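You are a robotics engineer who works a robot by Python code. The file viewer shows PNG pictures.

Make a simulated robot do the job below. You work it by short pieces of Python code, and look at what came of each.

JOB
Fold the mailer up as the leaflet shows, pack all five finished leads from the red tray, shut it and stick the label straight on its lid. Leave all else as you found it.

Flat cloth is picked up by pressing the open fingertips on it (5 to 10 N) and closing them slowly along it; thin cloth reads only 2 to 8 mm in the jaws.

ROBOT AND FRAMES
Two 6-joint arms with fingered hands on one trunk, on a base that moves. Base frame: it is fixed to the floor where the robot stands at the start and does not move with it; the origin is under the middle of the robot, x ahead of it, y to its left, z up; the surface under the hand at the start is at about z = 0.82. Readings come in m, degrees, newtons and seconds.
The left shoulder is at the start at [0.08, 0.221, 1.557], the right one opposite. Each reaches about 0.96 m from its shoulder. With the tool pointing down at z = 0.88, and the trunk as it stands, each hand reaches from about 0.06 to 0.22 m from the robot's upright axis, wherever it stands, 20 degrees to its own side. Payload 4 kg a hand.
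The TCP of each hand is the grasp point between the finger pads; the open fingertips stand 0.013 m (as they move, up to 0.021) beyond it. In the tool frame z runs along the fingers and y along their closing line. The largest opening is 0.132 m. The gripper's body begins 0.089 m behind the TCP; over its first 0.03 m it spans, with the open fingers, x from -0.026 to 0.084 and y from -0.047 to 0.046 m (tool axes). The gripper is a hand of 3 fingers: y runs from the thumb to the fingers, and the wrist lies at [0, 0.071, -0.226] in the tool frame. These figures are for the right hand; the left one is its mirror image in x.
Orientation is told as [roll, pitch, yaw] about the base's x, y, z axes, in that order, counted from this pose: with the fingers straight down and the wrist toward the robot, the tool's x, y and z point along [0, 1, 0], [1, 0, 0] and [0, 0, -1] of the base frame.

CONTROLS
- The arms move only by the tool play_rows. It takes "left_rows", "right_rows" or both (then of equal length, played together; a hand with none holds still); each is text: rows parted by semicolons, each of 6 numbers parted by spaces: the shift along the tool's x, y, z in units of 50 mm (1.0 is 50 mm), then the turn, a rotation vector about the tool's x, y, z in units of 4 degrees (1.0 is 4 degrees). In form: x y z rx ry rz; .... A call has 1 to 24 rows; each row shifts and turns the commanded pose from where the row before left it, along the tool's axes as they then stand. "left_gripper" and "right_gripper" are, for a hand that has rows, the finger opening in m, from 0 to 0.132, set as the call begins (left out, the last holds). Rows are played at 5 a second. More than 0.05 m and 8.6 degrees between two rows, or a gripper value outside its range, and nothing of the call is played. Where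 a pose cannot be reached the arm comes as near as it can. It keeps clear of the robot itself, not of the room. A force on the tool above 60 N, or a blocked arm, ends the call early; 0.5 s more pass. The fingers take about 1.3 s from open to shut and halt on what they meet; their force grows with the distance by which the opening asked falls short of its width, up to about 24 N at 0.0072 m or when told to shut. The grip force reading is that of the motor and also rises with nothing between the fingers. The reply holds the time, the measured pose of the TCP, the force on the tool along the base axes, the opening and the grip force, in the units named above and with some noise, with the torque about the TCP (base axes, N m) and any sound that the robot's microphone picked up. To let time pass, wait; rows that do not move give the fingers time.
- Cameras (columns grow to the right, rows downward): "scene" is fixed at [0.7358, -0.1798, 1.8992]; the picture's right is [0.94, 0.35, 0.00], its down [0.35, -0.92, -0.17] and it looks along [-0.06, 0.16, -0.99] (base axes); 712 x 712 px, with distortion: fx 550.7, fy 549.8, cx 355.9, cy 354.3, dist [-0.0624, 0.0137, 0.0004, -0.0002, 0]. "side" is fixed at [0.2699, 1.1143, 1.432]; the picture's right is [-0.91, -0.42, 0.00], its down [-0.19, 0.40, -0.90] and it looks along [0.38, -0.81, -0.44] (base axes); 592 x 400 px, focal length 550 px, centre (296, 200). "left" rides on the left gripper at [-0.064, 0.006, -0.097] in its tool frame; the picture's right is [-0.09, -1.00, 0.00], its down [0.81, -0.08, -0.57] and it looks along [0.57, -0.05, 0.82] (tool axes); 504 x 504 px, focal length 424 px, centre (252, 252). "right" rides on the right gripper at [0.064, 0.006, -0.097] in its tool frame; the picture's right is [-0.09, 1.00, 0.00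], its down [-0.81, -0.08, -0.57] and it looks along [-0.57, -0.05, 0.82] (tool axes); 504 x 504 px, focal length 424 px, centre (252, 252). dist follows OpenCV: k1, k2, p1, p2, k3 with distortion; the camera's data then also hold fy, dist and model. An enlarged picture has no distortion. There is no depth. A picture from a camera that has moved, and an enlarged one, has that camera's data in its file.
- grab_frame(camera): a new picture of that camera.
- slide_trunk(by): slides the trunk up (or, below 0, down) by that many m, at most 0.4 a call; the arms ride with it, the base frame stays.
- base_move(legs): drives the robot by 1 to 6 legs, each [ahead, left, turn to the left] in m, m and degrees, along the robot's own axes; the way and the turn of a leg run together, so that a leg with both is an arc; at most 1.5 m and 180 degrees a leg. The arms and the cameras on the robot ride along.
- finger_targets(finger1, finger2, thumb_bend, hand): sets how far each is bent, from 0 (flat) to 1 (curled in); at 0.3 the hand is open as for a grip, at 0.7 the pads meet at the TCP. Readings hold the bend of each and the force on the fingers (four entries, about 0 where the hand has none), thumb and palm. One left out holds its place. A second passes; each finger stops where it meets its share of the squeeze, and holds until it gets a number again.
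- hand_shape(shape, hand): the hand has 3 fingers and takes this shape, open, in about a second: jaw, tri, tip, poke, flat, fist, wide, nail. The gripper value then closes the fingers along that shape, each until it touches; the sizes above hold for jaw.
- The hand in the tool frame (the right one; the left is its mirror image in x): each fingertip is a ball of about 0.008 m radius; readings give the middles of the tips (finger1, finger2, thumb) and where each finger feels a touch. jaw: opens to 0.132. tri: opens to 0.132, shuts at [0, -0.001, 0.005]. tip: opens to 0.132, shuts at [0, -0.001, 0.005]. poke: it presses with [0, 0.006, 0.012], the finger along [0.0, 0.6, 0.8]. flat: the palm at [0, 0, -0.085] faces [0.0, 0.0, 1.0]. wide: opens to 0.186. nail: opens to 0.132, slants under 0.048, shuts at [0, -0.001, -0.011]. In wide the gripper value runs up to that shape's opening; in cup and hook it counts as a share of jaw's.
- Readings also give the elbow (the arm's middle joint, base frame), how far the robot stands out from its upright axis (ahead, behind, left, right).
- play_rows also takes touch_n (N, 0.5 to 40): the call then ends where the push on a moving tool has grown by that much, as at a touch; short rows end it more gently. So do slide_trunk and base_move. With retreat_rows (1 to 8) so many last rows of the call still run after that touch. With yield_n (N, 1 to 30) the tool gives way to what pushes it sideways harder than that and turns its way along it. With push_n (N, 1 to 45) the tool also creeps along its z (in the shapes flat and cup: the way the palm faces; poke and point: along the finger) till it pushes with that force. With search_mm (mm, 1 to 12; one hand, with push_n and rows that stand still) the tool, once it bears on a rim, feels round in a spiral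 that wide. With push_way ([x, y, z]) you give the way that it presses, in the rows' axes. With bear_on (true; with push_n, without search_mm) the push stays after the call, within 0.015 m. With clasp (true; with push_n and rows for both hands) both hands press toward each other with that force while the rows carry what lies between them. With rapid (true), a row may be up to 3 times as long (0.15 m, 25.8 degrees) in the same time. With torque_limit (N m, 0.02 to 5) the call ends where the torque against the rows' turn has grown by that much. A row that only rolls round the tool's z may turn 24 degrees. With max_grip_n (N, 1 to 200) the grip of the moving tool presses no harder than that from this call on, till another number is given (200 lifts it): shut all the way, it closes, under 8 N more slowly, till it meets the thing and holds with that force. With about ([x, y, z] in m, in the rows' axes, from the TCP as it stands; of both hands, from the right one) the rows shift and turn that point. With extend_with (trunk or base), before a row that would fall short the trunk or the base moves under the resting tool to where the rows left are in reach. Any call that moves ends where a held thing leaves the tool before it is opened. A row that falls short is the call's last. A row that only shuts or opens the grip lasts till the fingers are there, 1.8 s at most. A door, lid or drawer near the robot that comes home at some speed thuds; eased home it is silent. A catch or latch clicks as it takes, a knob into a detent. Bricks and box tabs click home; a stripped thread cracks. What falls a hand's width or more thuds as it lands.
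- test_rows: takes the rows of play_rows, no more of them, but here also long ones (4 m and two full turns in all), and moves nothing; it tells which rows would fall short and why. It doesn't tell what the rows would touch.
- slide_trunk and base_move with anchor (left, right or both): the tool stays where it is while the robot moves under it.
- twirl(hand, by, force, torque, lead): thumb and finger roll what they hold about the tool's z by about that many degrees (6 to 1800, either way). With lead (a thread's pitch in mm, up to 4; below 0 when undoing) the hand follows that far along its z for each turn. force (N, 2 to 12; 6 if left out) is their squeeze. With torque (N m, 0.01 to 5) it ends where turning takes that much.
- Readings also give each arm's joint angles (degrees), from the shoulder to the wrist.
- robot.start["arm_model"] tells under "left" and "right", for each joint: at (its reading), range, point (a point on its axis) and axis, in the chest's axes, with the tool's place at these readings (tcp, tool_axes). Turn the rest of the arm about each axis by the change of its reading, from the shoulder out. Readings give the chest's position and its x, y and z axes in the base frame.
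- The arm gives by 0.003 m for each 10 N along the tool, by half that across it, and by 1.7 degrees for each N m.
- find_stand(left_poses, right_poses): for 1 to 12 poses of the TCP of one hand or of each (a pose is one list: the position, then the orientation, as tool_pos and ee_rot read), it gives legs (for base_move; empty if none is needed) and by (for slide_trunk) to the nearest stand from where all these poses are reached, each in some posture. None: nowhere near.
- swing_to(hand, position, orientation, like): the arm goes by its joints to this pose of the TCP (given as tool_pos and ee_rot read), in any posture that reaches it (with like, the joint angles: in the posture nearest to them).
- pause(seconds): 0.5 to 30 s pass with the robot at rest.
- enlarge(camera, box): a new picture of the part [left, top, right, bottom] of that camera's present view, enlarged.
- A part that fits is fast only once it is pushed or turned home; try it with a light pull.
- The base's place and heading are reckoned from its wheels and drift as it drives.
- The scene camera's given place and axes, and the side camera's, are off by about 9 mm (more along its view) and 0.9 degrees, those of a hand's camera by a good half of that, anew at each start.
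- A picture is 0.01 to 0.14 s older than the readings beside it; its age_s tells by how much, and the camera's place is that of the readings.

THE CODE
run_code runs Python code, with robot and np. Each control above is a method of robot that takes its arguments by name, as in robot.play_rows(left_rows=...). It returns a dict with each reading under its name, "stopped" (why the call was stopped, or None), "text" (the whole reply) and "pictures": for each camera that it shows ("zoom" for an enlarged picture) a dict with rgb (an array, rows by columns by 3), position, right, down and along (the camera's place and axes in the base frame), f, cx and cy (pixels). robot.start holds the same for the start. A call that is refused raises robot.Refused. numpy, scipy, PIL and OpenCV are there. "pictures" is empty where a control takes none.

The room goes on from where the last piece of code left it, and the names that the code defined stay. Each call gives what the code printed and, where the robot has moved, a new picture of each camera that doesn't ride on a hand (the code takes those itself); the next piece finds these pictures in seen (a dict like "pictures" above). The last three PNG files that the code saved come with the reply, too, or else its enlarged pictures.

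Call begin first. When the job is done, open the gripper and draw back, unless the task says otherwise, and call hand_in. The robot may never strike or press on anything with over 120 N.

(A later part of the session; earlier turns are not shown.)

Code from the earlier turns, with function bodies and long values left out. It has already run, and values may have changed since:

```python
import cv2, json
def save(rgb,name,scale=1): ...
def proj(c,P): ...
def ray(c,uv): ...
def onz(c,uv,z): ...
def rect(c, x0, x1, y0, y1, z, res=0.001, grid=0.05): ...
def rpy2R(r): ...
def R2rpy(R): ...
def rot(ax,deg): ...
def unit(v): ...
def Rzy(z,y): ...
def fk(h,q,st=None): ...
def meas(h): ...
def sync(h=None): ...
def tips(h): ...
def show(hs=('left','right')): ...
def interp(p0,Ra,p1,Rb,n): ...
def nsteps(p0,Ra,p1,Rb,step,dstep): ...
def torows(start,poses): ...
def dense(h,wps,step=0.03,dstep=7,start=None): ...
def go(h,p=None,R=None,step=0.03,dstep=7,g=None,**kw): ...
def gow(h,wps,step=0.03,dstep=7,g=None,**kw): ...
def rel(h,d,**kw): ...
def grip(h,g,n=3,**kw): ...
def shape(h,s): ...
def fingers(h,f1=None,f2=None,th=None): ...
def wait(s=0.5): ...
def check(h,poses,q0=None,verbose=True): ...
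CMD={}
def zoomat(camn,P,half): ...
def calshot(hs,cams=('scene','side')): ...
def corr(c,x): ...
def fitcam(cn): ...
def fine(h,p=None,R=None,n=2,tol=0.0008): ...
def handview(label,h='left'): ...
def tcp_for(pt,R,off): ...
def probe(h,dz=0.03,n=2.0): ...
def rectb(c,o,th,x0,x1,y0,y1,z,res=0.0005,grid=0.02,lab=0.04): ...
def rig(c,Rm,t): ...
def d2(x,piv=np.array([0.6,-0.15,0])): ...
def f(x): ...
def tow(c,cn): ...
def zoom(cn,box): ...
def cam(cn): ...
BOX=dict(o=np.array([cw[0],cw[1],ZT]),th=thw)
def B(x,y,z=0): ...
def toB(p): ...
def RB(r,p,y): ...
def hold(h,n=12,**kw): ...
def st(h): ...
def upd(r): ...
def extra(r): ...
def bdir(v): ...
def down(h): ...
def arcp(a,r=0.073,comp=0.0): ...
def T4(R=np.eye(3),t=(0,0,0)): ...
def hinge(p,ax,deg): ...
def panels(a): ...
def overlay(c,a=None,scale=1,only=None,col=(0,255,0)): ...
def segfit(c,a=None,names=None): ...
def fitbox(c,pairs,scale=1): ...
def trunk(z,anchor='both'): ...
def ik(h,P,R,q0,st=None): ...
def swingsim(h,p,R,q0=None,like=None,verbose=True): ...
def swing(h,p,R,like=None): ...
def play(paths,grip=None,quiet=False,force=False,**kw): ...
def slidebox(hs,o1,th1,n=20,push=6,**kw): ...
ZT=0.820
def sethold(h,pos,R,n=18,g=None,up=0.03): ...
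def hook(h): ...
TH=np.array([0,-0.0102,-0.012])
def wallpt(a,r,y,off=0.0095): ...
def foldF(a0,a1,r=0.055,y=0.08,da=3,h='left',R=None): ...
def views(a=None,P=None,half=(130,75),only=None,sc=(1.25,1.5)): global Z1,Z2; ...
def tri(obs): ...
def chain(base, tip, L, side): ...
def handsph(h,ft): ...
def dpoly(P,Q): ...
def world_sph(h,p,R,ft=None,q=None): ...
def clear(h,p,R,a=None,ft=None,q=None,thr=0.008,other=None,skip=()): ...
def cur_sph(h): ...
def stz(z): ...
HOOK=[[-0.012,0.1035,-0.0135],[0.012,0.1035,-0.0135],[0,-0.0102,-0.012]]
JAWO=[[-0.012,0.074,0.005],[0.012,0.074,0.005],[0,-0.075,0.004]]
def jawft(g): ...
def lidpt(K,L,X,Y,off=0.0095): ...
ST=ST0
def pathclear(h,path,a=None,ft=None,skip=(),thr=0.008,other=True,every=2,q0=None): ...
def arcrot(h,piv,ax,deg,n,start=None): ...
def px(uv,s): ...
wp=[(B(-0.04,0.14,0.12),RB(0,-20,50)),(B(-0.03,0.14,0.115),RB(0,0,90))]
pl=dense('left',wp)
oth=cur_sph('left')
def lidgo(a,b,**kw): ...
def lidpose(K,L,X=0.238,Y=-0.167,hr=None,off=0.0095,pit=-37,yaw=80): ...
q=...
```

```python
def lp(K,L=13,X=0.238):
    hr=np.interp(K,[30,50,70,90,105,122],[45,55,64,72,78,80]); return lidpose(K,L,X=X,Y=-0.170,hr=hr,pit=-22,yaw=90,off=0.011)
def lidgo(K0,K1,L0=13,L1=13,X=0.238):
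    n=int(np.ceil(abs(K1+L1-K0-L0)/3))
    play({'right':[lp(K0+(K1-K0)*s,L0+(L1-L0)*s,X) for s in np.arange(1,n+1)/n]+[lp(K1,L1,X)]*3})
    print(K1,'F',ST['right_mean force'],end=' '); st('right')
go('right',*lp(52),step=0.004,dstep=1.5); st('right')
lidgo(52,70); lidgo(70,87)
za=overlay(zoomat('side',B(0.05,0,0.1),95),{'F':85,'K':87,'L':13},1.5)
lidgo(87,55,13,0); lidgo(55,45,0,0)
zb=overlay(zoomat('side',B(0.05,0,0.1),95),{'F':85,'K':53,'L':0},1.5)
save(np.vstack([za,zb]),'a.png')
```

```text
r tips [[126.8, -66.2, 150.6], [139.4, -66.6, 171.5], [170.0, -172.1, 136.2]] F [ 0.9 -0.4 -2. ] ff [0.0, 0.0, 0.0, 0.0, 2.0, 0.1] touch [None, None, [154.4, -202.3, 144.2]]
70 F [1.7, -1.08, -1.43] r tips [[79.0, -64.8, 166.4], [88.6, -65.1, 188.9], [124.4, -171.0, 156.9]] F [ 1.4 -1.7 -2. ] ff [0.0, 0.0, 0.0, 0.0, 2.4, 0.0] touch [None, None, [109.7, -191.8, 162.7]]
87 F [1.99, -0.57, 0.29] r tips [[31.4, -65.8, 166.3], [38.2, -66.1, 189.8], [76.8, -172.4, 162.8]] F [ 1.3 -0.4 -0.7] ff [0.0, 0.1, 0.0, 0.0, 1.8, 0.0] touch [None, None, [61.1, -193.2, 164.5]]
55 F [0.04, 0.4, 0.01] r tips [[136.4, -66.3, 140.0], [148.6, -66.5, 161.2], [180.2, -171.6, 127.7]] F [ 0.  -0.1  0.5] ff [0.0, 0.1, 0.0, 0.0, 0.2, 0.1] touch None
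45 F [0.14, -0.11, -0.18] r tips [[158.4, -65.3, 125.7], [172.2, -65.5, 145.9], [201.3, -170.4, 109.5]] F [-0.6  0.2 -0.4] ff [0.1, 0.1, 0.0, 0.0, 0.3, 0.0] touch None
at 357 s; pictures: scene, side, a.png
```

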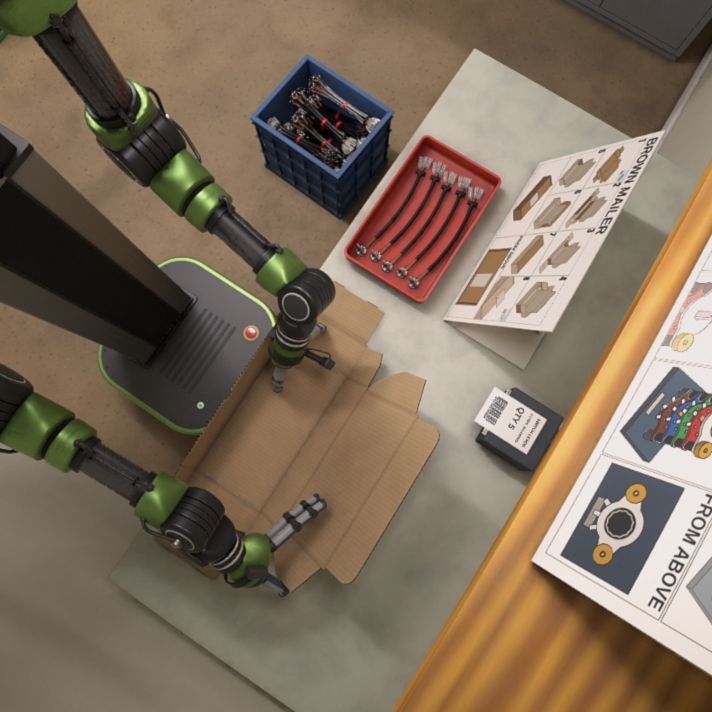

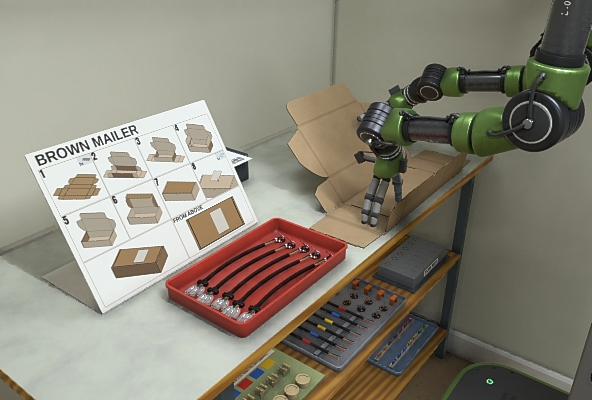

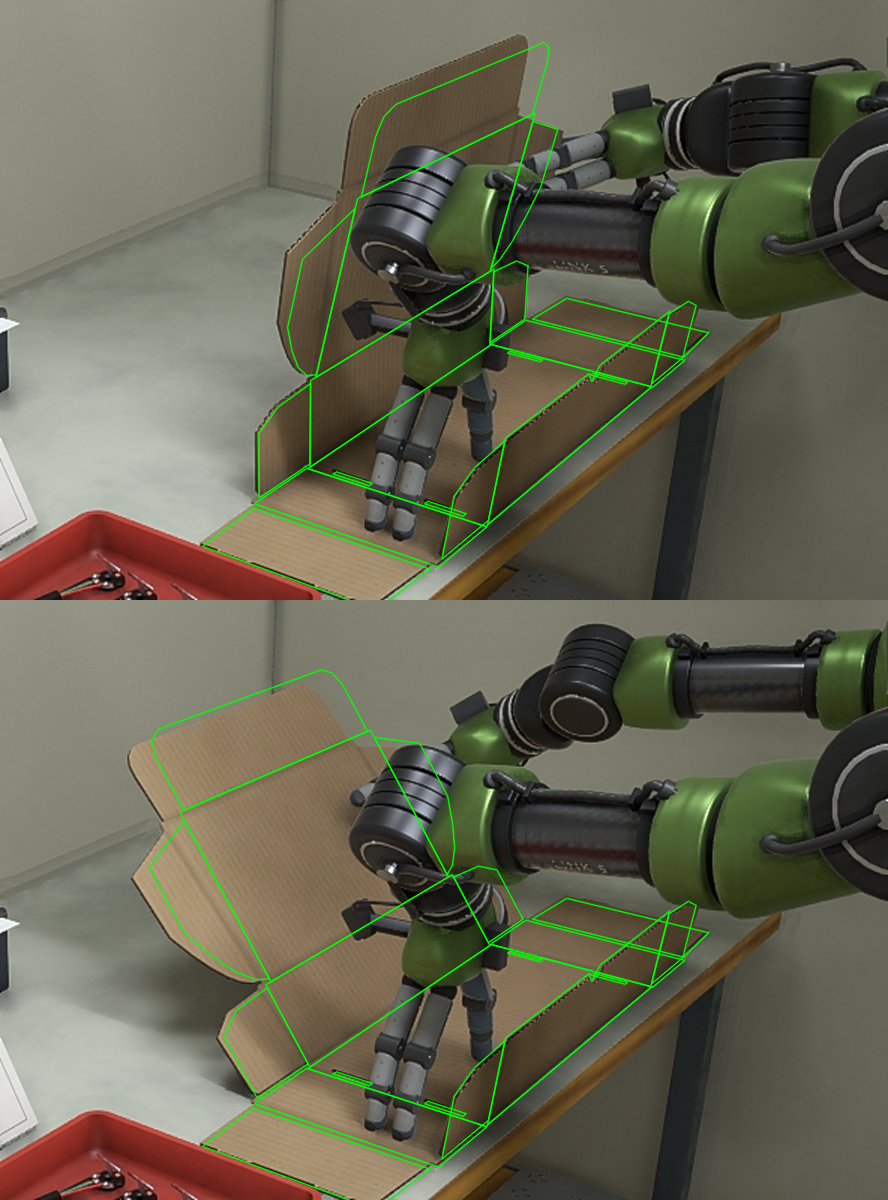

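```python
ANG={'F':85,'K':48}
hl=(B(-0.032,0.25,0.016),RB(0,0,90)); ql,e=ik('left',*hl,ST['left_joint angles'])
for K in(90,110,125): print(K,clear('left',*hl,{'F':85,'K':K,'L':8},jawft(0.085),ql,thr=0.012,skip=('table','Sl','Il')))
sethold('left',B(-0.032,0.25,0),RB(0,0,90),42,g=0.085,up=0.012)
lidgo(45,70,0,7); lidgo(70,90,7,8)
views({'F':85,'K':90,'L':8},P=B(0.03,0,0.08),half=(160,95),sc=(1.5,2))
```

```text
90 {}
110 {}
125 {'thprox/Dl': 11, 'palm/Dl': -5}
  > stopped in row 6 (left hand): the held thing left the tool; the commanded pose is now the measured one
  STOPPED: stopped in row 6 (left hand): the held thing left the tool; the commanded pose is now the measured one
l tips [[-19.2, 301.8, 12.6], [-43.3, 301.2, 12.5], [-30.8, 198.0, 13.3]] F [-7.5  1.  43.7] ff [12.3, 15.0, 0.1, 0.0, 15.8, 0.0] touch [[-20.1, 304.1, 3.8], [-43.6, 302.6, 4.3], [-32.0, 192.4, 3.2]]
70 F [0.78, -0.22, -0.12] r tips [[88.8, -65.6, 163.5], [98.4, -66.0, 186.0], [133.7, -170.9, 155.3]] F [ 0.7  0.4 -0.9] ff [0.0, 0.1, 0.1, 0.1, 0.5, 0.0] touch [None, None, [127.8, -164.2, 156.7]]
90 F [0.21, -0.09, 0.21] r tips [[30.5, -64.2, 165.3], [36.7, -64.6, 189.0], [76.4, -169.4, 164.0]] F [-0.7  1.1 -0.2] ff [0.0, 0.1, 0.0, 0.1, 0.0, 0.0] touch None
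at 370 s; pictures: scene, side, a.png, b.png
```

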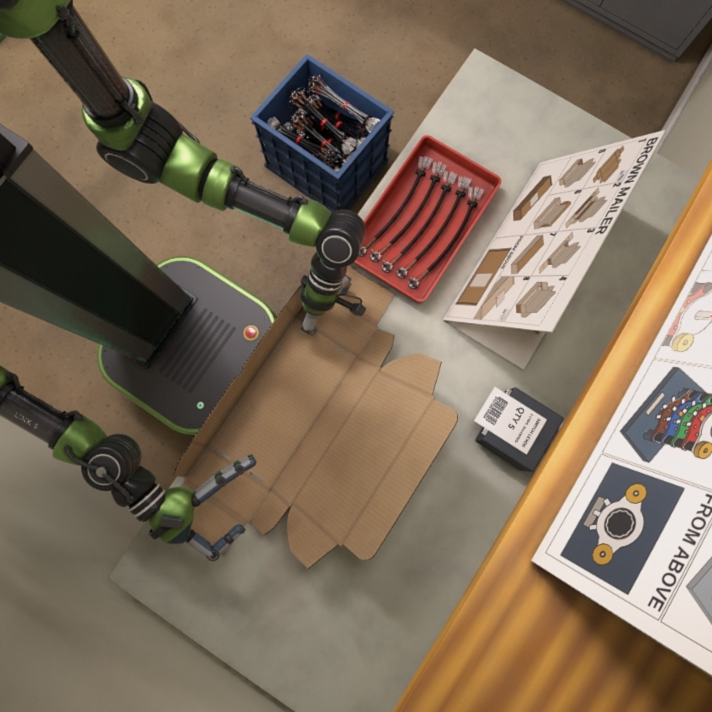

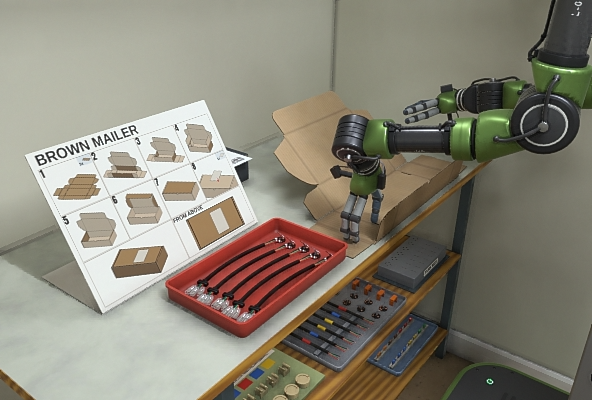

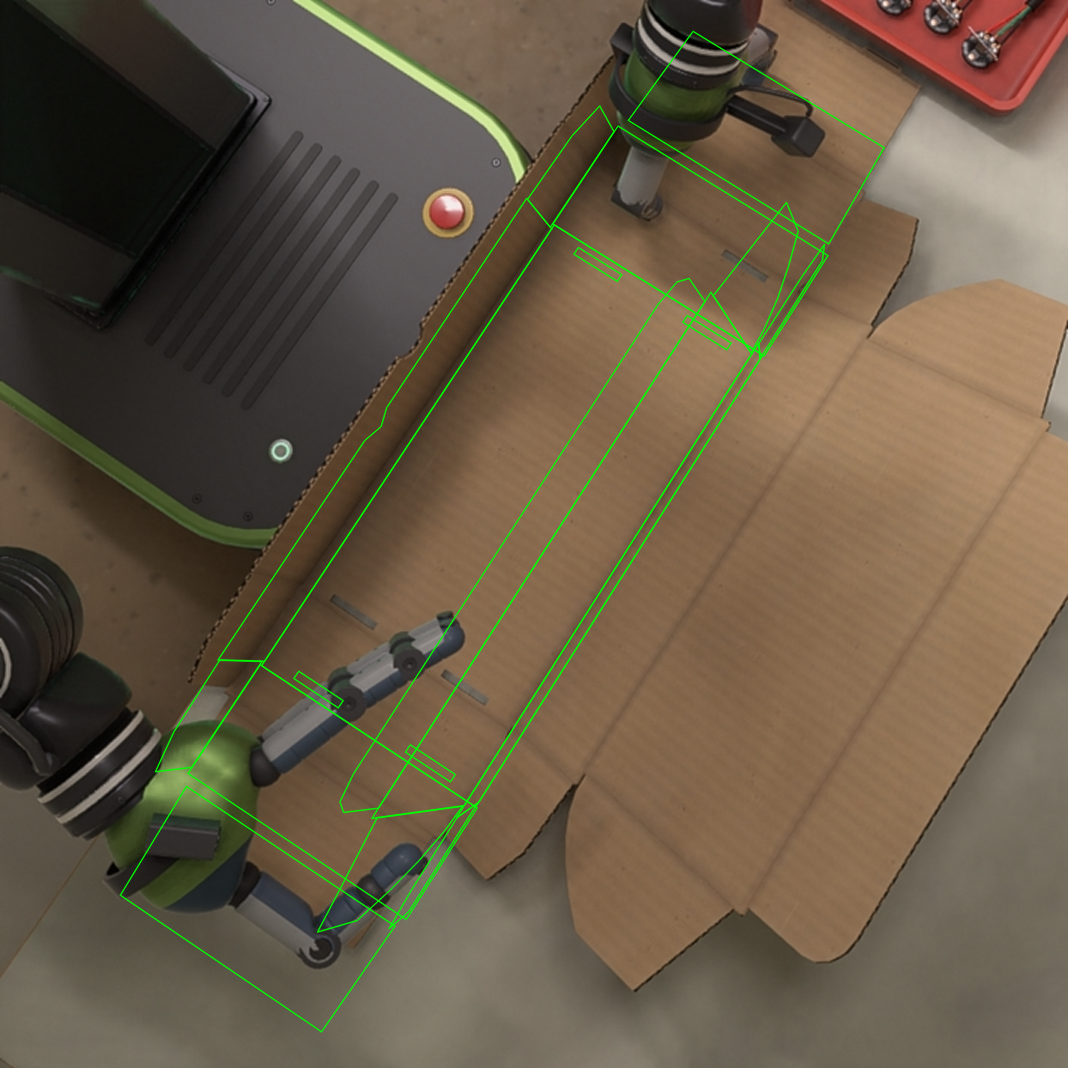

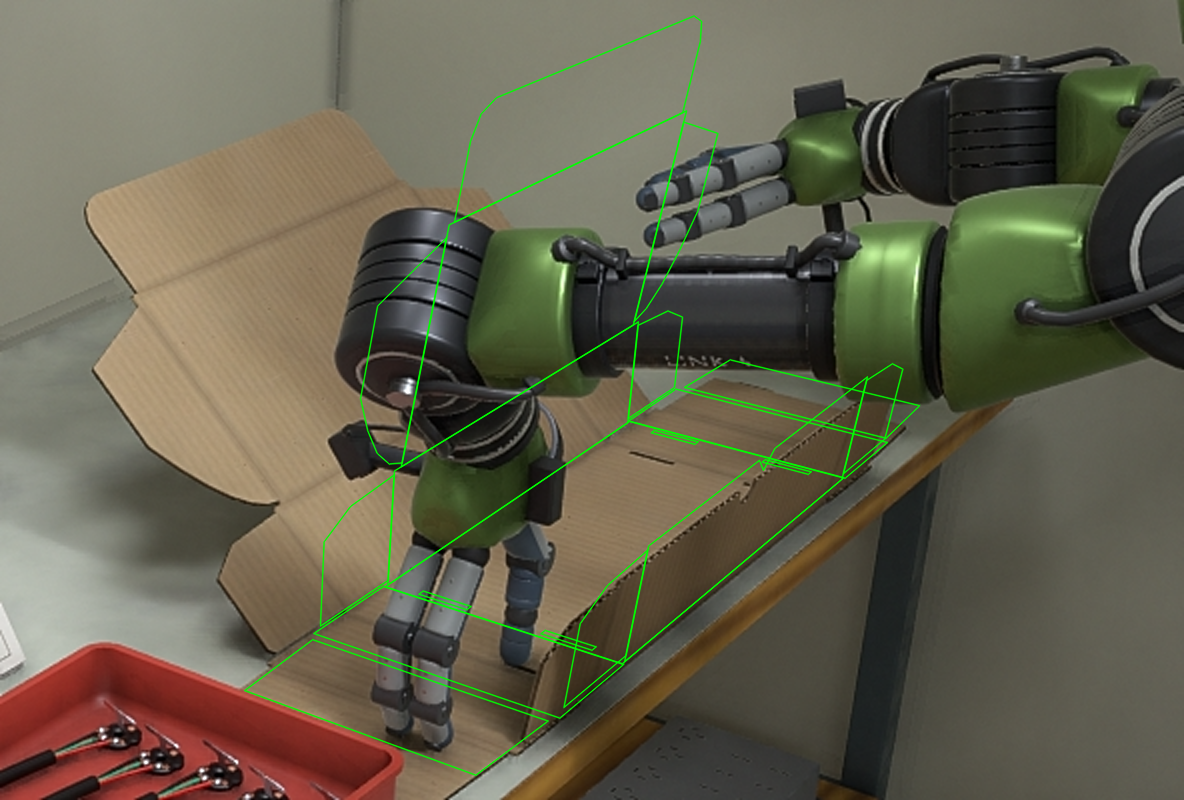

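```python
fitbox(Z1,[((40,151.5,3),(744,266)),((-40,-151.5,3),(353,611)),((40,-151.5,3),(465,687))],1.5)
def lift(h,dz=0.03):
    sync(h); z0=meas(h)[0][2]
    rel(h,[0,0,0.012],step=0.004,quiet=True); wait(0.5); sync(h)
    p=CMD[h][0].copy(); p[2]=max(p[2],z0+dz); go(h,p,step=0.01,quiet=True); wait(0.5); sync(h)
def sethold(h,pos,R,n=18,g=None,up=0.03,z0=0.024):
    lift(h,up); assert abs(ST[h+'_ft_force'][2])<3
    gow(h,[(pos+[0,0,CMD[h][0][2]-pos[2]],R)],g=g,quiet=True); wait(0.5); go(h,pos+[0,0,z0],R); fine(h)
    rel(h,[0,0,-0.016],step=0.002,touch_n=3,quiet=True)
    play({h:[CMD[h]]*6},push_n=n,bear_on=True); st(h)
sync('right'); rel('right',[0,-0.09,0])
sethold('left',B(0.0,0.15,0),RB(0,0,90),6,g=0.132)
slidebox(['left'],BOX['o']+[0.0,-0.06,0],BOX['th'],n=20,push=6)
views({'F':85,'K':43,'L':-2},P=B(0.06,0,0.06),half=(170,95),sc=(1.5,2))
t0=robot.start['pictures']['scene']['rgb'][120:320,330:520].astype(float); t1=cam('scene')['rgb'][120:320,330:520].astype(float)
print('tray shift px',cv2.phaseCorrelate(t0[10:110,60:180,0].copy(),t1[10:110,60:180,0].copy()))
```

```text
box [0.4381 0.0108 0.1601] [ 0.2 -0.2  0.9  0.8 -1.  -0.6]
l tips [[11.5, 225.9, 8.7], [-11.4, 225.3, 7.9], [1.2, 77.1, 9.0]] F [-0.5  0.4  6.2] ff [1.5, 2.7, 0.0, 0.1, 1.9, 0.1] touch [[12.0, 226.4, 2.3], [-10.9, 225.8, 1.5], [0.5, 76.7, 1.5]]
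l tips [[12.6, 227.0, 9.6], [-11.1, 226.2, 9.9], [2.4, 78.3, 10.2]] F [-0.2  1.8  5.4] ff [1.6, 1.3, 0.0, 0.1, 2.6, 0.0] touch [[14.0, 226.7, 1.9], [-9.8, 226.7, 3.4], [2.4, 78.3, 1.8]]
tray shift px ((-0.009299326100624228, 0.012664542138352886), 0.9899977329947198)
at 389 s; pictures: scene, side, a.png, b.png
```

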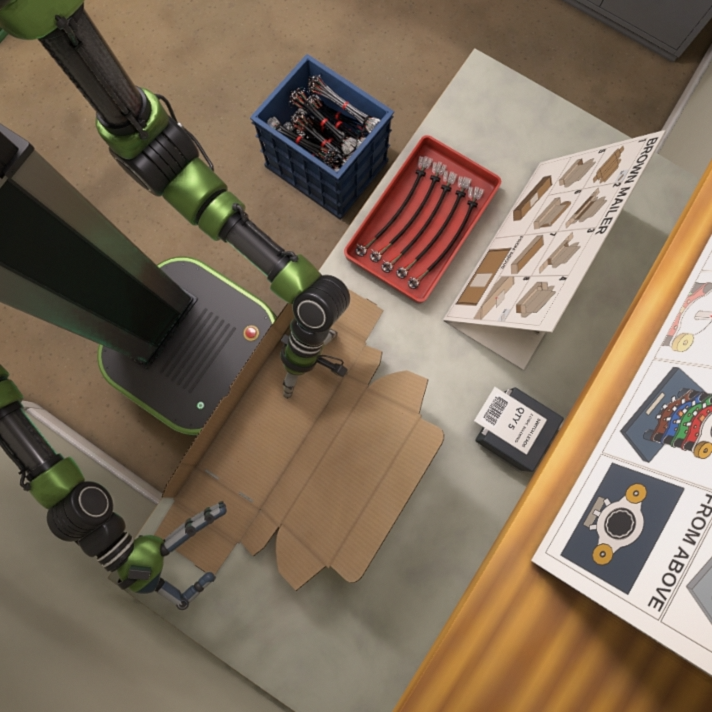

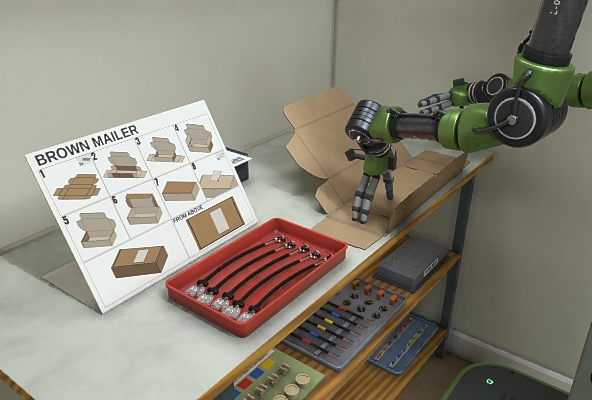

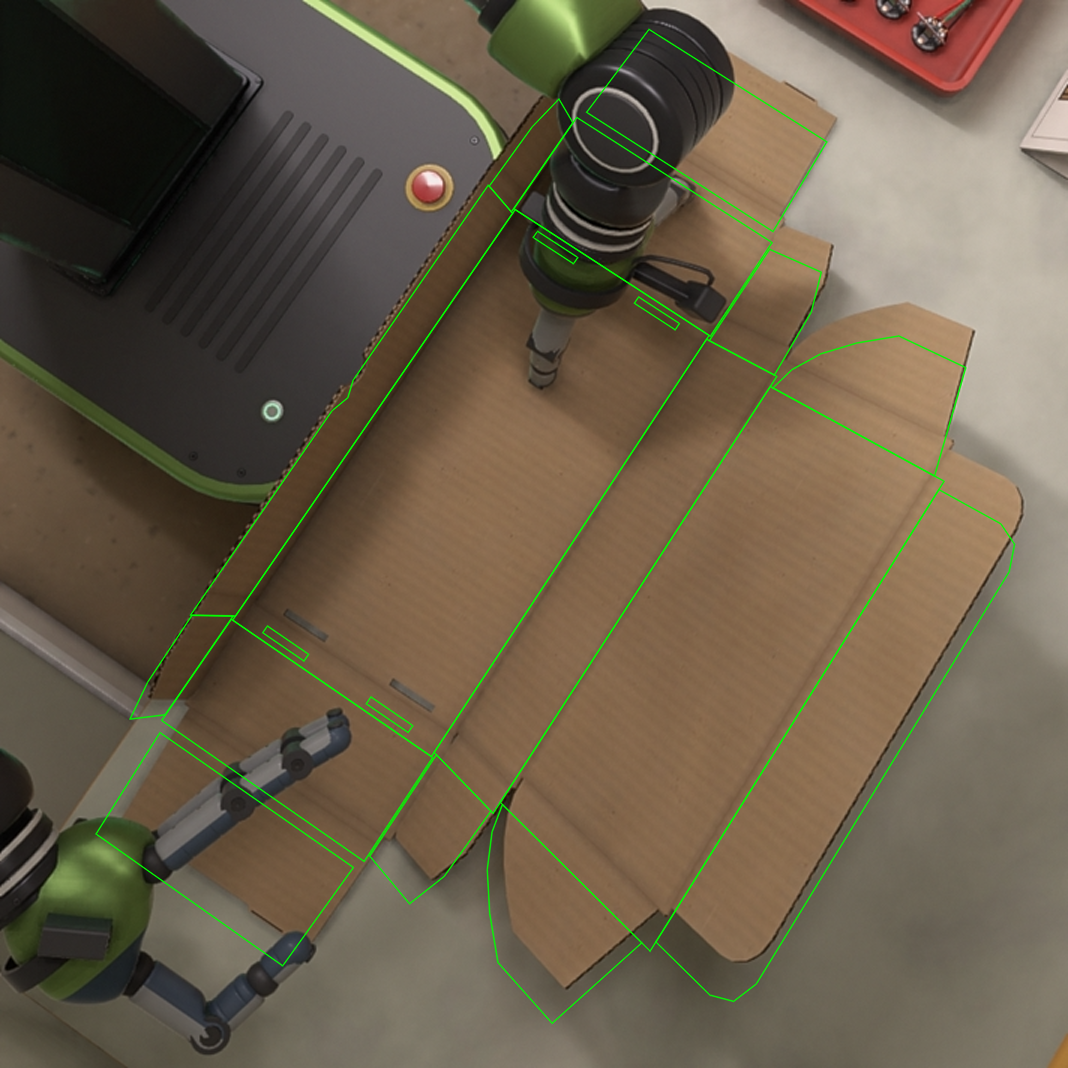

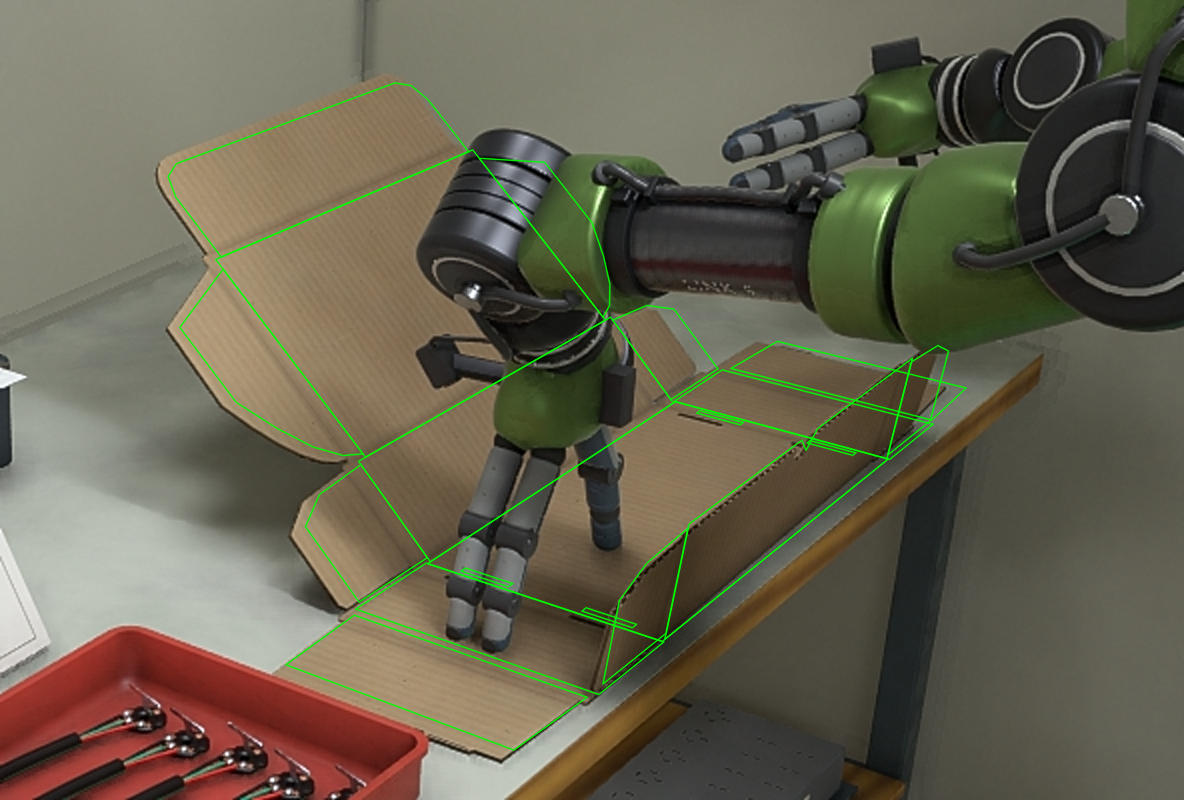

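```python
fitbox(Z1,[((71,309,3),(836,119)),((-40,-151.5,3),(305,625)),((40,-151.5,3),(412,695))],1.5)
ANG={'F':85,'K':43,'L':-2}
sethold('left',B(-0.03,0.248,0),RB(0,0,90),42,g=0.085)
sync('right'); p,R=lp(37,0); out=bdir([0,-0.075,0])
pr=dense('right',[(p+out,R),(p,R)],step=0.015,dstep=4); pathclear('right',pr)
play({'right':pr}); st('right')
lidgo(37,70,0,7); lidgo(70,90,7,8)
views({'F':85,'K':90,'L':8},P=B(0.03,0,0.08),half=(160,95),sc=(1.5,2))
```

```text
box [ 0.4404 -0.0329  1.0803] [ 1.  -1.3  0.5  0.9 -1.5  0.2]
l tips [[-17.8, 297.5, 12.0], [-41.7, 297.9, 11.8], [-30.8, 195.3, 11.7]] F [-8.6  0.8 42.5] ff [11.8, 11.7, 0.1, 0.1, 18.4, 0.0] touch [[-20.3, 299.7, 3.2], [-43.1, 299.7, 2.6], [-32.2, 190.3, 3.8]]
path right err 0 qmin [ -2. -16.   0.  70. -34. -35. -98.] qmax [ 18.   8.   0.  94.   1.  -7. -60.] {'f0TIP/L': 6, 'f0TIP/Dr': 7, 'thdist/Dr': 2, 'thprox/Dr': -2}
r tips [[171.6, -66.7, 108.6], [186.7, -66.9, 127.8], [212.8, -172.2, 90.0]] F [ 0.4 -2.5  0.6] ff [0.0, 0.0, 0.1, 0.0, 2.9, 0.0] touch [None, None, [184.6, -212.7, 114.0]]
70 F [0.97, -0.1, -0.43] r tips [[89.3, -64.2, 162.3], [99.1, -64.6, 184.6], [134.2, -169.5, 154.2]] F [ 0.8 -0.4 -1.1] ff [0.0, 0.0, 0.0, 0.0, 1.1, 0.1] touch [None, None, [115.0, -205.9, 161.0]]
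90 F [1.79, -0.29, -0.57] r tips [[30.2, -64.8, 166.8], [36.7, -65.1, 190.3], [75.9, -170.0, 165.4]] F [ 1.9 -0.2 -0.4] ff [0.0, 0.0, 0.0, 0.1, 1.5, 0.0] touch [None, None, [58.8, -193.7, 166.0]]
at 409 s; pictures: scene, side, a.png, b.png
```

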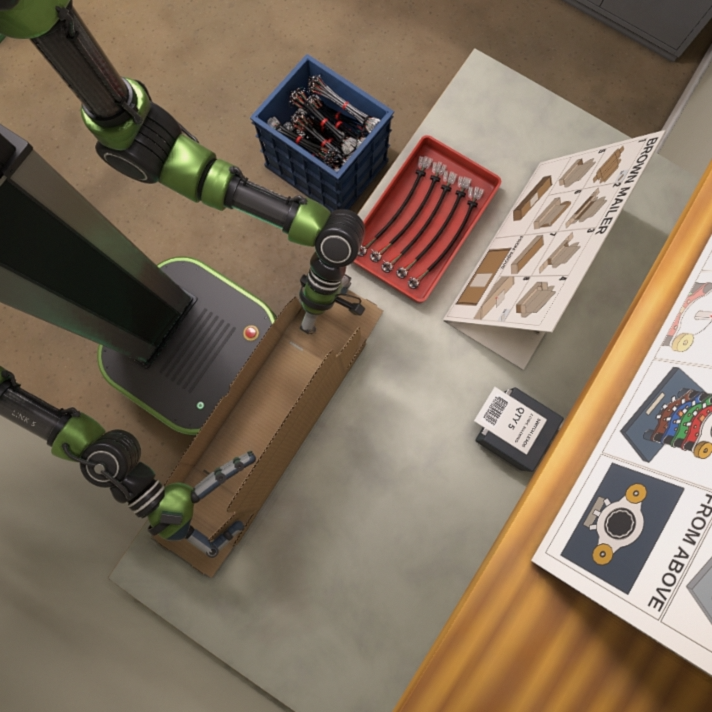

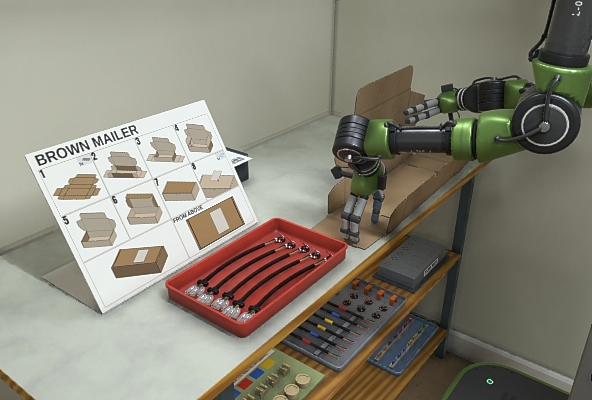

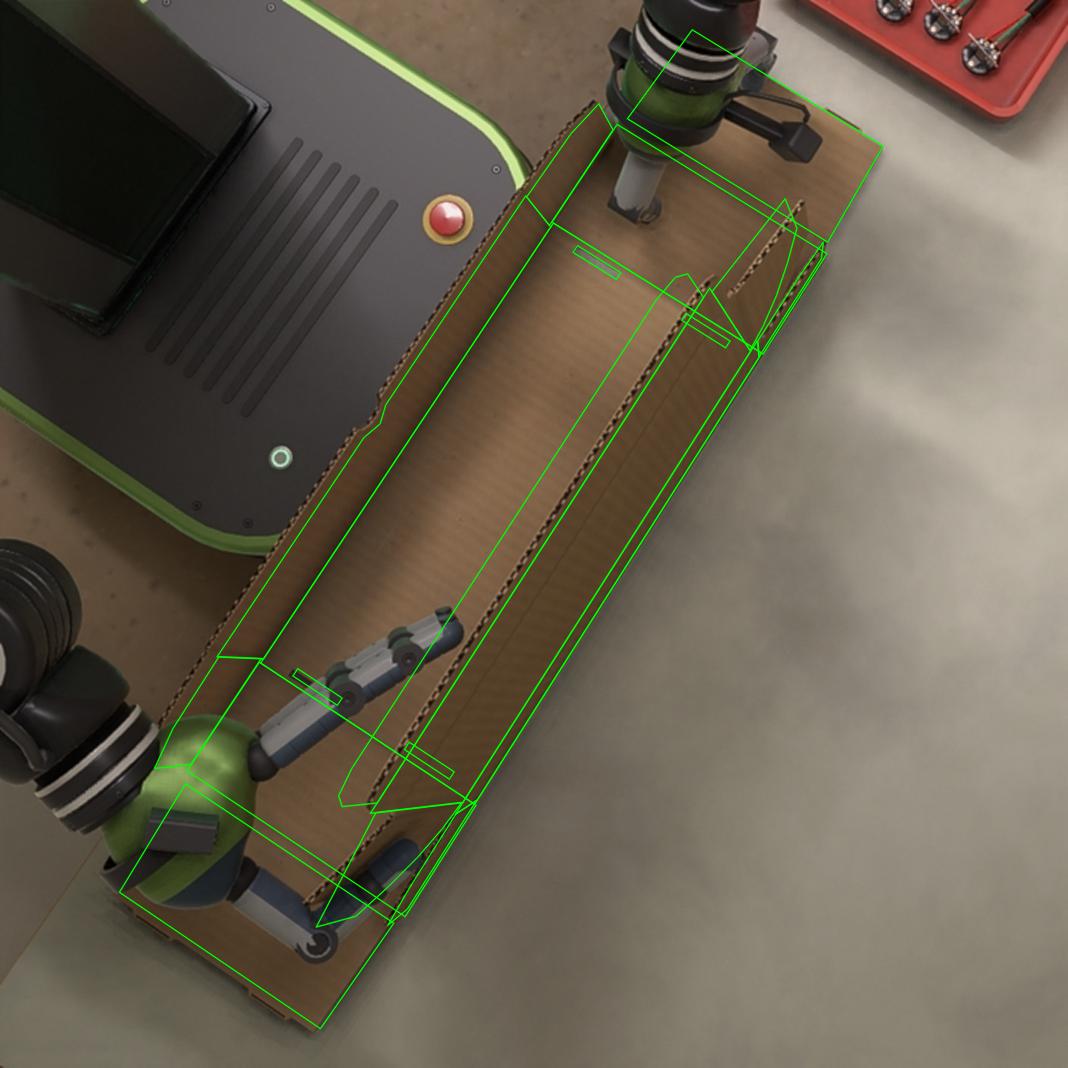

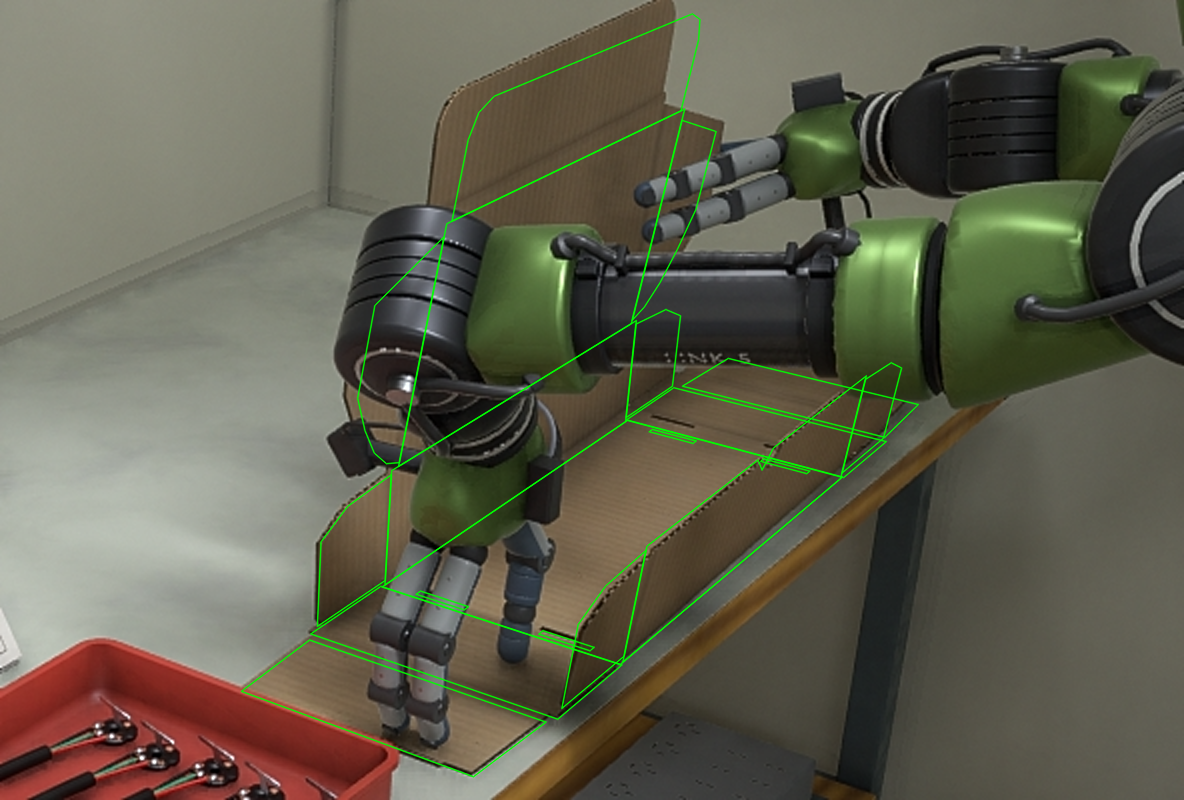

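```python
def lp(K,L=13,X=0.238):
    hr=np.interp(K,[30,50,70,90,105,126],[45,55,64,72,80,90]); return lidpose(K,L,X=X,Y=-0.170,hr=hr,pit=-22,yaw=90,off=0.011)
q=ST['right_joint angles']
for K in(100,110,118,126):
    p,R=lp(K,8,0.245); q,e=ik('right',p,R,q); print(K,q.round(),round(e),clear('right',p,R,{'F':85,'K':K-3,'L':8,'Dr':8},HOOK,q,skip=('Dr',),thr=0.012))
lidgo(90,108,8,8,0.243); lidgo(108,118,8,8,0.245)
save(overlay(zoomat('side',B(0.0,0,0.1),95),{'F':85,'K':115,'L':8},2),'a.png')
```

```text
100 [  -4.  -25.    0.   97. -102.  -21.   13.] 0 {}
110 [  -4.  -27.    0.   93. -125.  -26.   39.] 0 {}
118 [  -5.  -28.    0.   89. -137.  -32.   52.] 0 {'cam/eFr': 6}
126 [  -5.  -28.    0.   83. -145.  -40.   61.] 0 {}
108 F [2.02, -0.19, -0.98] r tips [[-19.9, -66.0, 156.6], [-17.3, -66.3, 180.9], [25.6, -172.3, 160.9]] F [ 1.8 -1.3 -0.4] ff [0.0, 0.0, 0.0, 0.1, 1.8, 0.0] touch [None, None, [10.1, -193.3, 159.8]]
118 F [1.67, -1.72, 0.21] r tips [[-48.9, -65.1, 140.6], [-48.5, -65.3, 165.0], [-4.4, -171.7, 150.0]] F [ 1.2 -1.5  0. ] ff [0.1, 0.1, 0.0, 0.0, 1.7, 0.0] touch [None, None, [-17.4, -190.7, 146.0]]
at 412 s; pictures: scene, side, a.png
```

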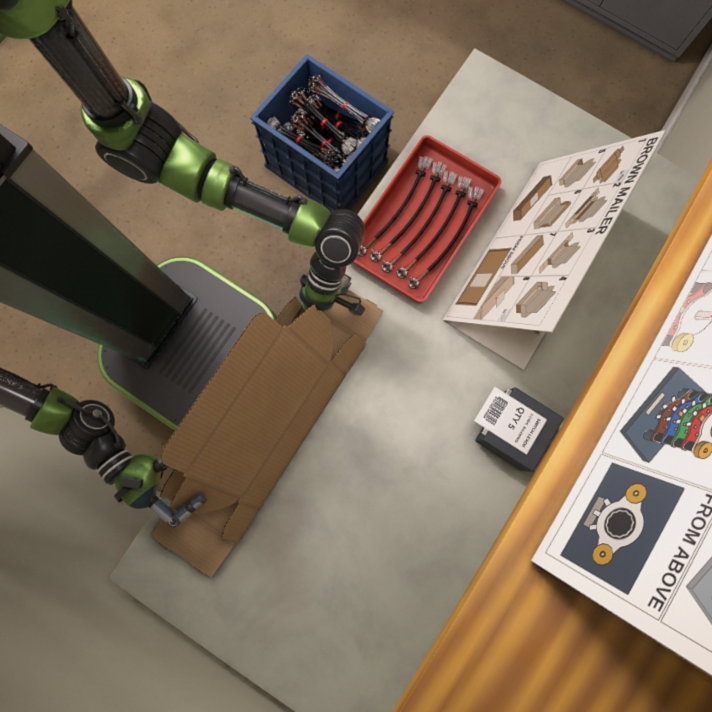

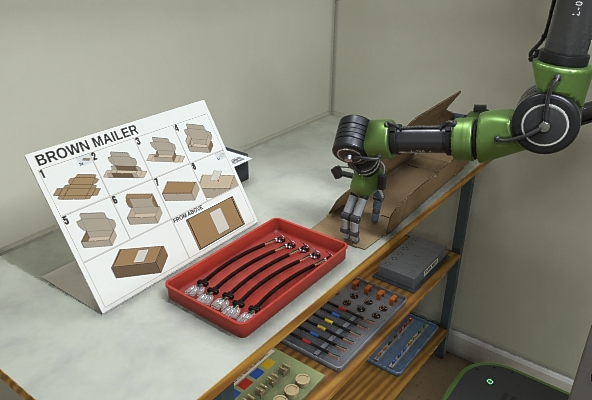

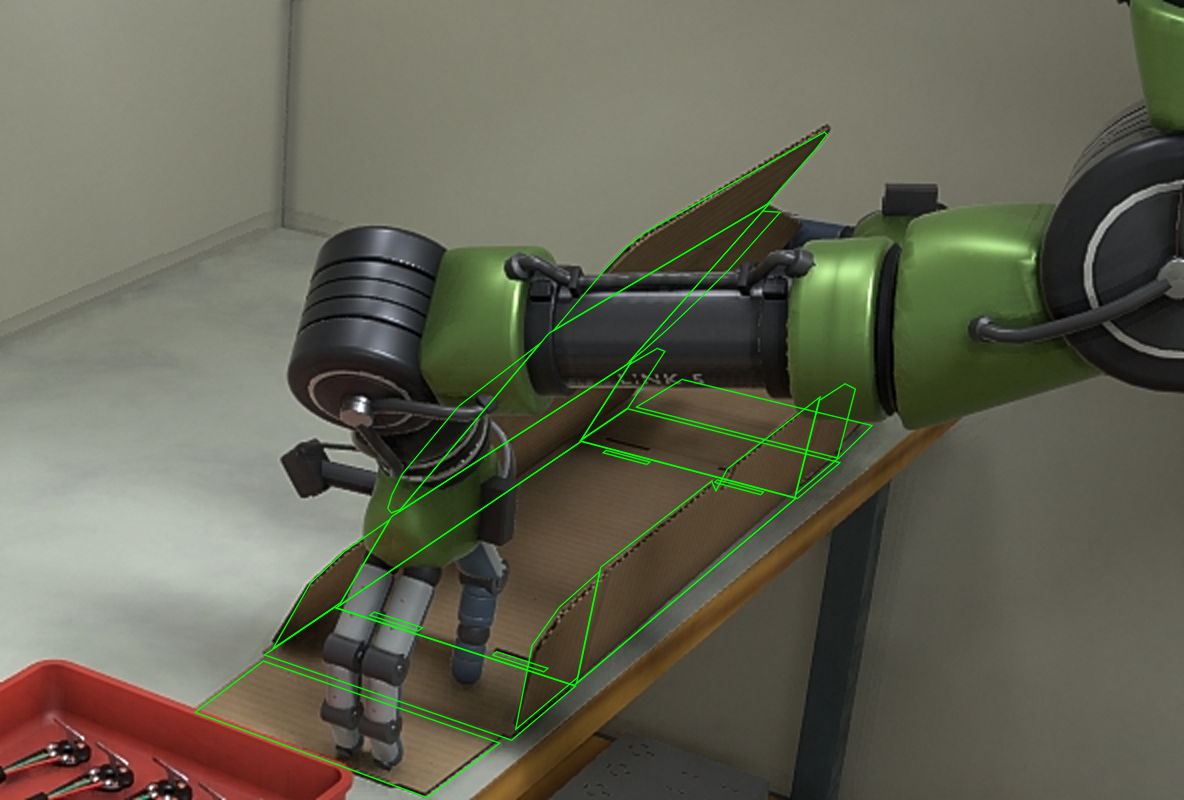

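```python
lidgo(118,125,8,8,0.247); wait(1); st('left')
lidgo(125,90,8,2,0.243); lidgo(90,70,2,0,0.24); wait(2)
views({'F':85,'K':86,'L':0},P=B(0.03,0,0.08),half=(160,100),sc=(1.5,2))
```

```text
125 F [2.37, -1.32, 0.79] r tips [[-68.1, -64.7, 129.4], [-69.2, -65.0, 153.8], [-23.8, -171.2, 141.3]] F [ 2.4 -1.1 -0.2] ff [0.0, 0.0, 0.1, 0.0, 2.9, 0.0] touch [None, None, [-29.2, -168.3, 136.4]]
l tips [[-16.8, 297.4, 12.8], [-40.6, 297.9, 12.1], [-29.0, 194.5, 11.8]] F [-7.2  0.6 40. ] ff [9.0, 12.0, 0.1, 0.1, 19.7, 1.0] touch [[-19.5, 300.6, 3.5], [-42.8, 299.9, 3.4], [-32.1, 190.1, 3.3]]
90 F [0.03, -1.17, 0.47] r tips [[38.5, -65.0, 171.0], [44.9, -65.1, 194.6], [83.6, -170.0, 169.5]] F [ 0.1 -1.4  0.4] ff [0.0, 0.0, 0.0, 0.0, 1.1, 0.1] touch [None, None, [60.4, -211.1, 177.3]]
70 F [-0.26, -1.18, 0.27] r tips [[97.9, -65.9, 159.7], [107.6, -66.2, 182.1], [142.1, -171.1, 151.7]] F [-0.2 -0.7  1. ] ff [0.0, 0.0, 0.1, 0.0, 0.9, 0.1] touch [None, None, [119.3, -212.8, 163.6]]
at 422 s; pictures: scene, side, a.png, b.png
```

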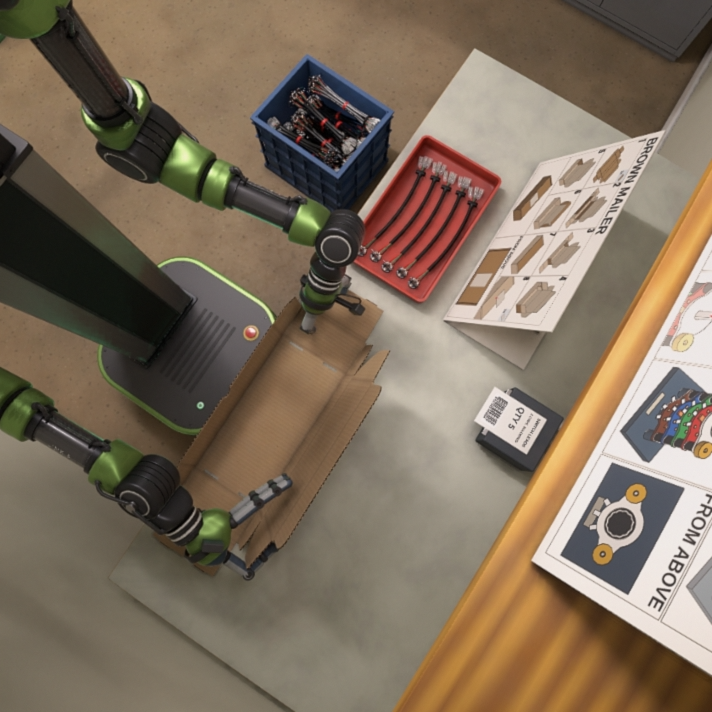

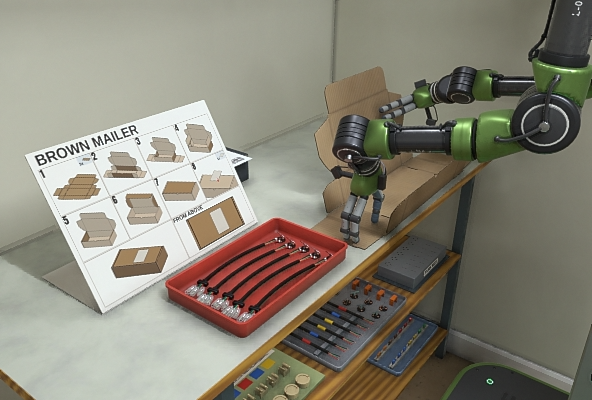

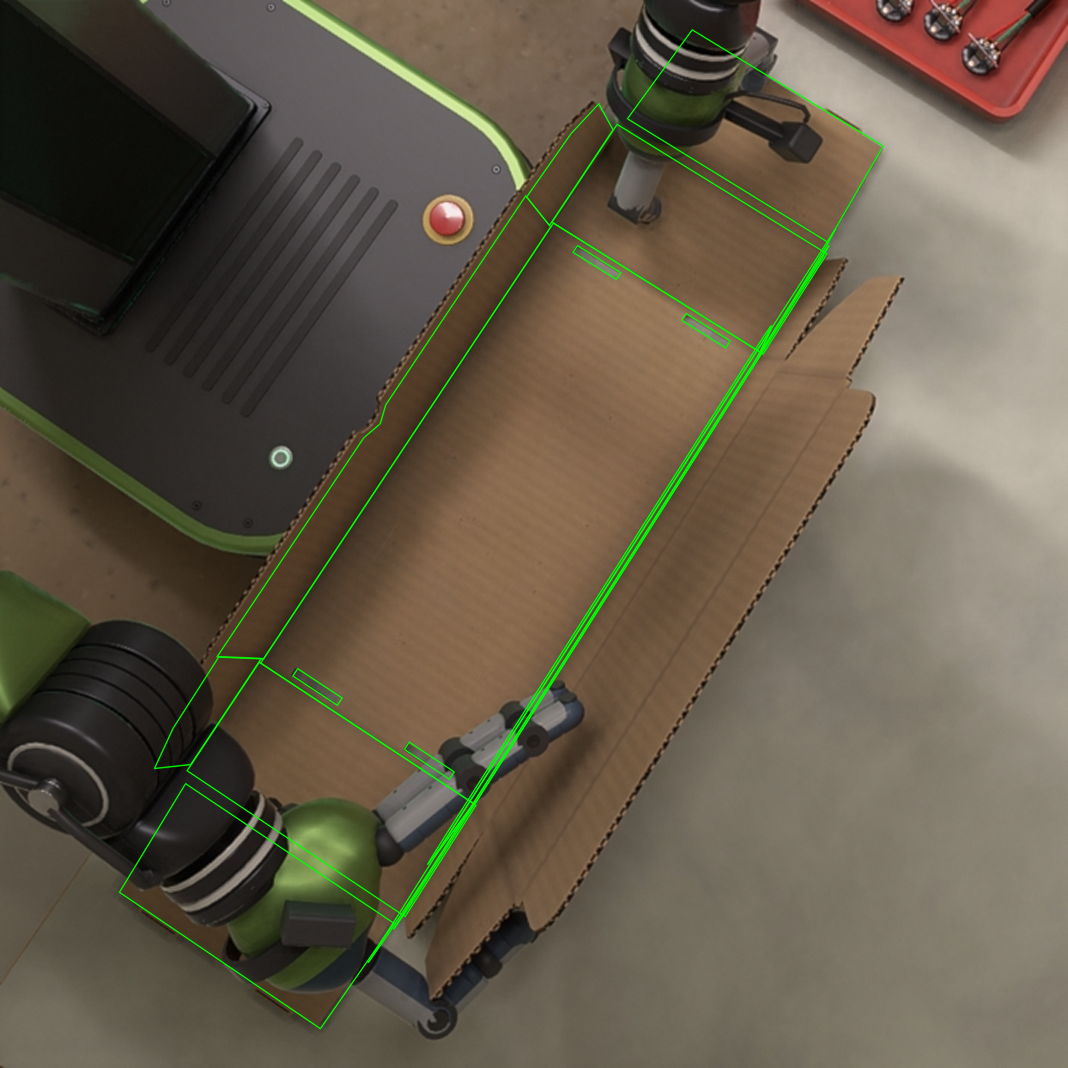

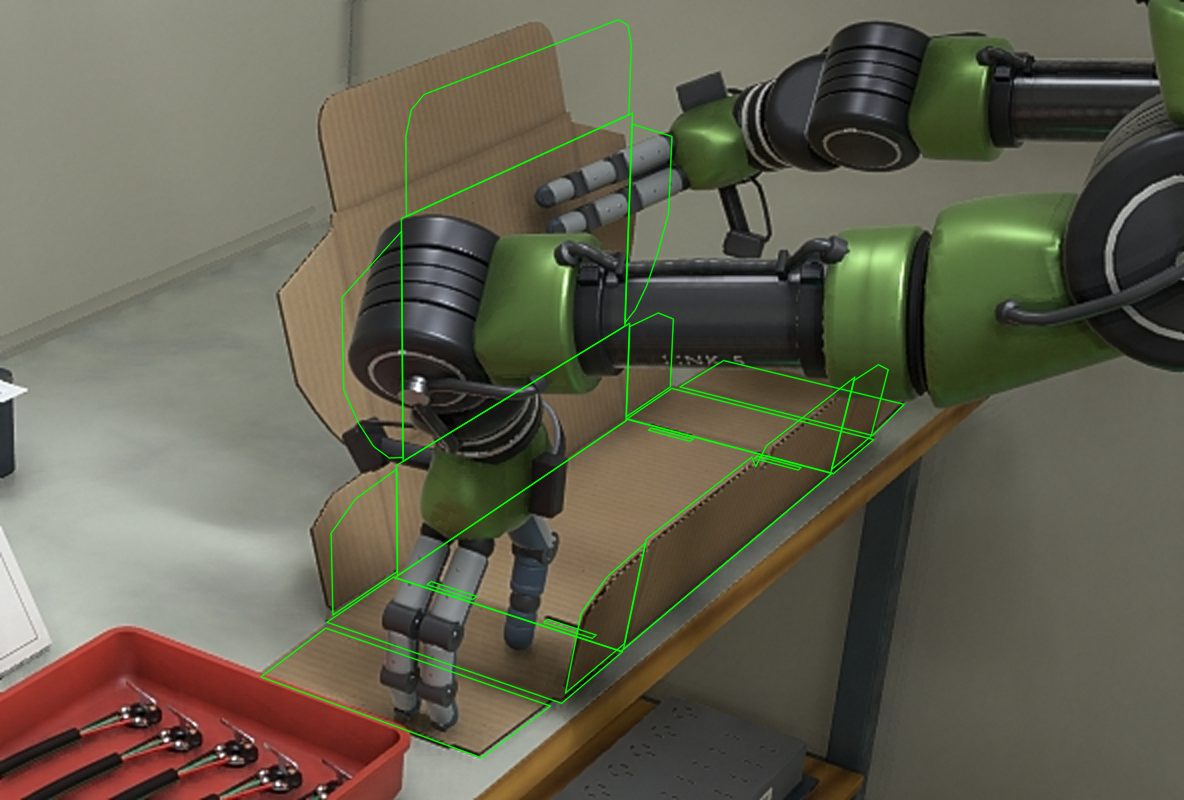

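```python
rel('right',bdir([0,-0.014,0]),step=0.004); wait(2); st('right')
views({'F':84,'K':84,'L':0},P=B(0.03,0,0.08),half=(160,100),sc=(1.5,2))
```

```text
r tips [[98.9, -78.3, 160.0], [108.5, -78.6, 182.4], [143.1, -183.5, 152.0]] F [ 0.5 -0.2  0.3] ff [0.0, 0.0, 0.0, 0.1, 0.0, 0.0] touch None
at 426 s; pictures: scene, side, a.png, b.png
```

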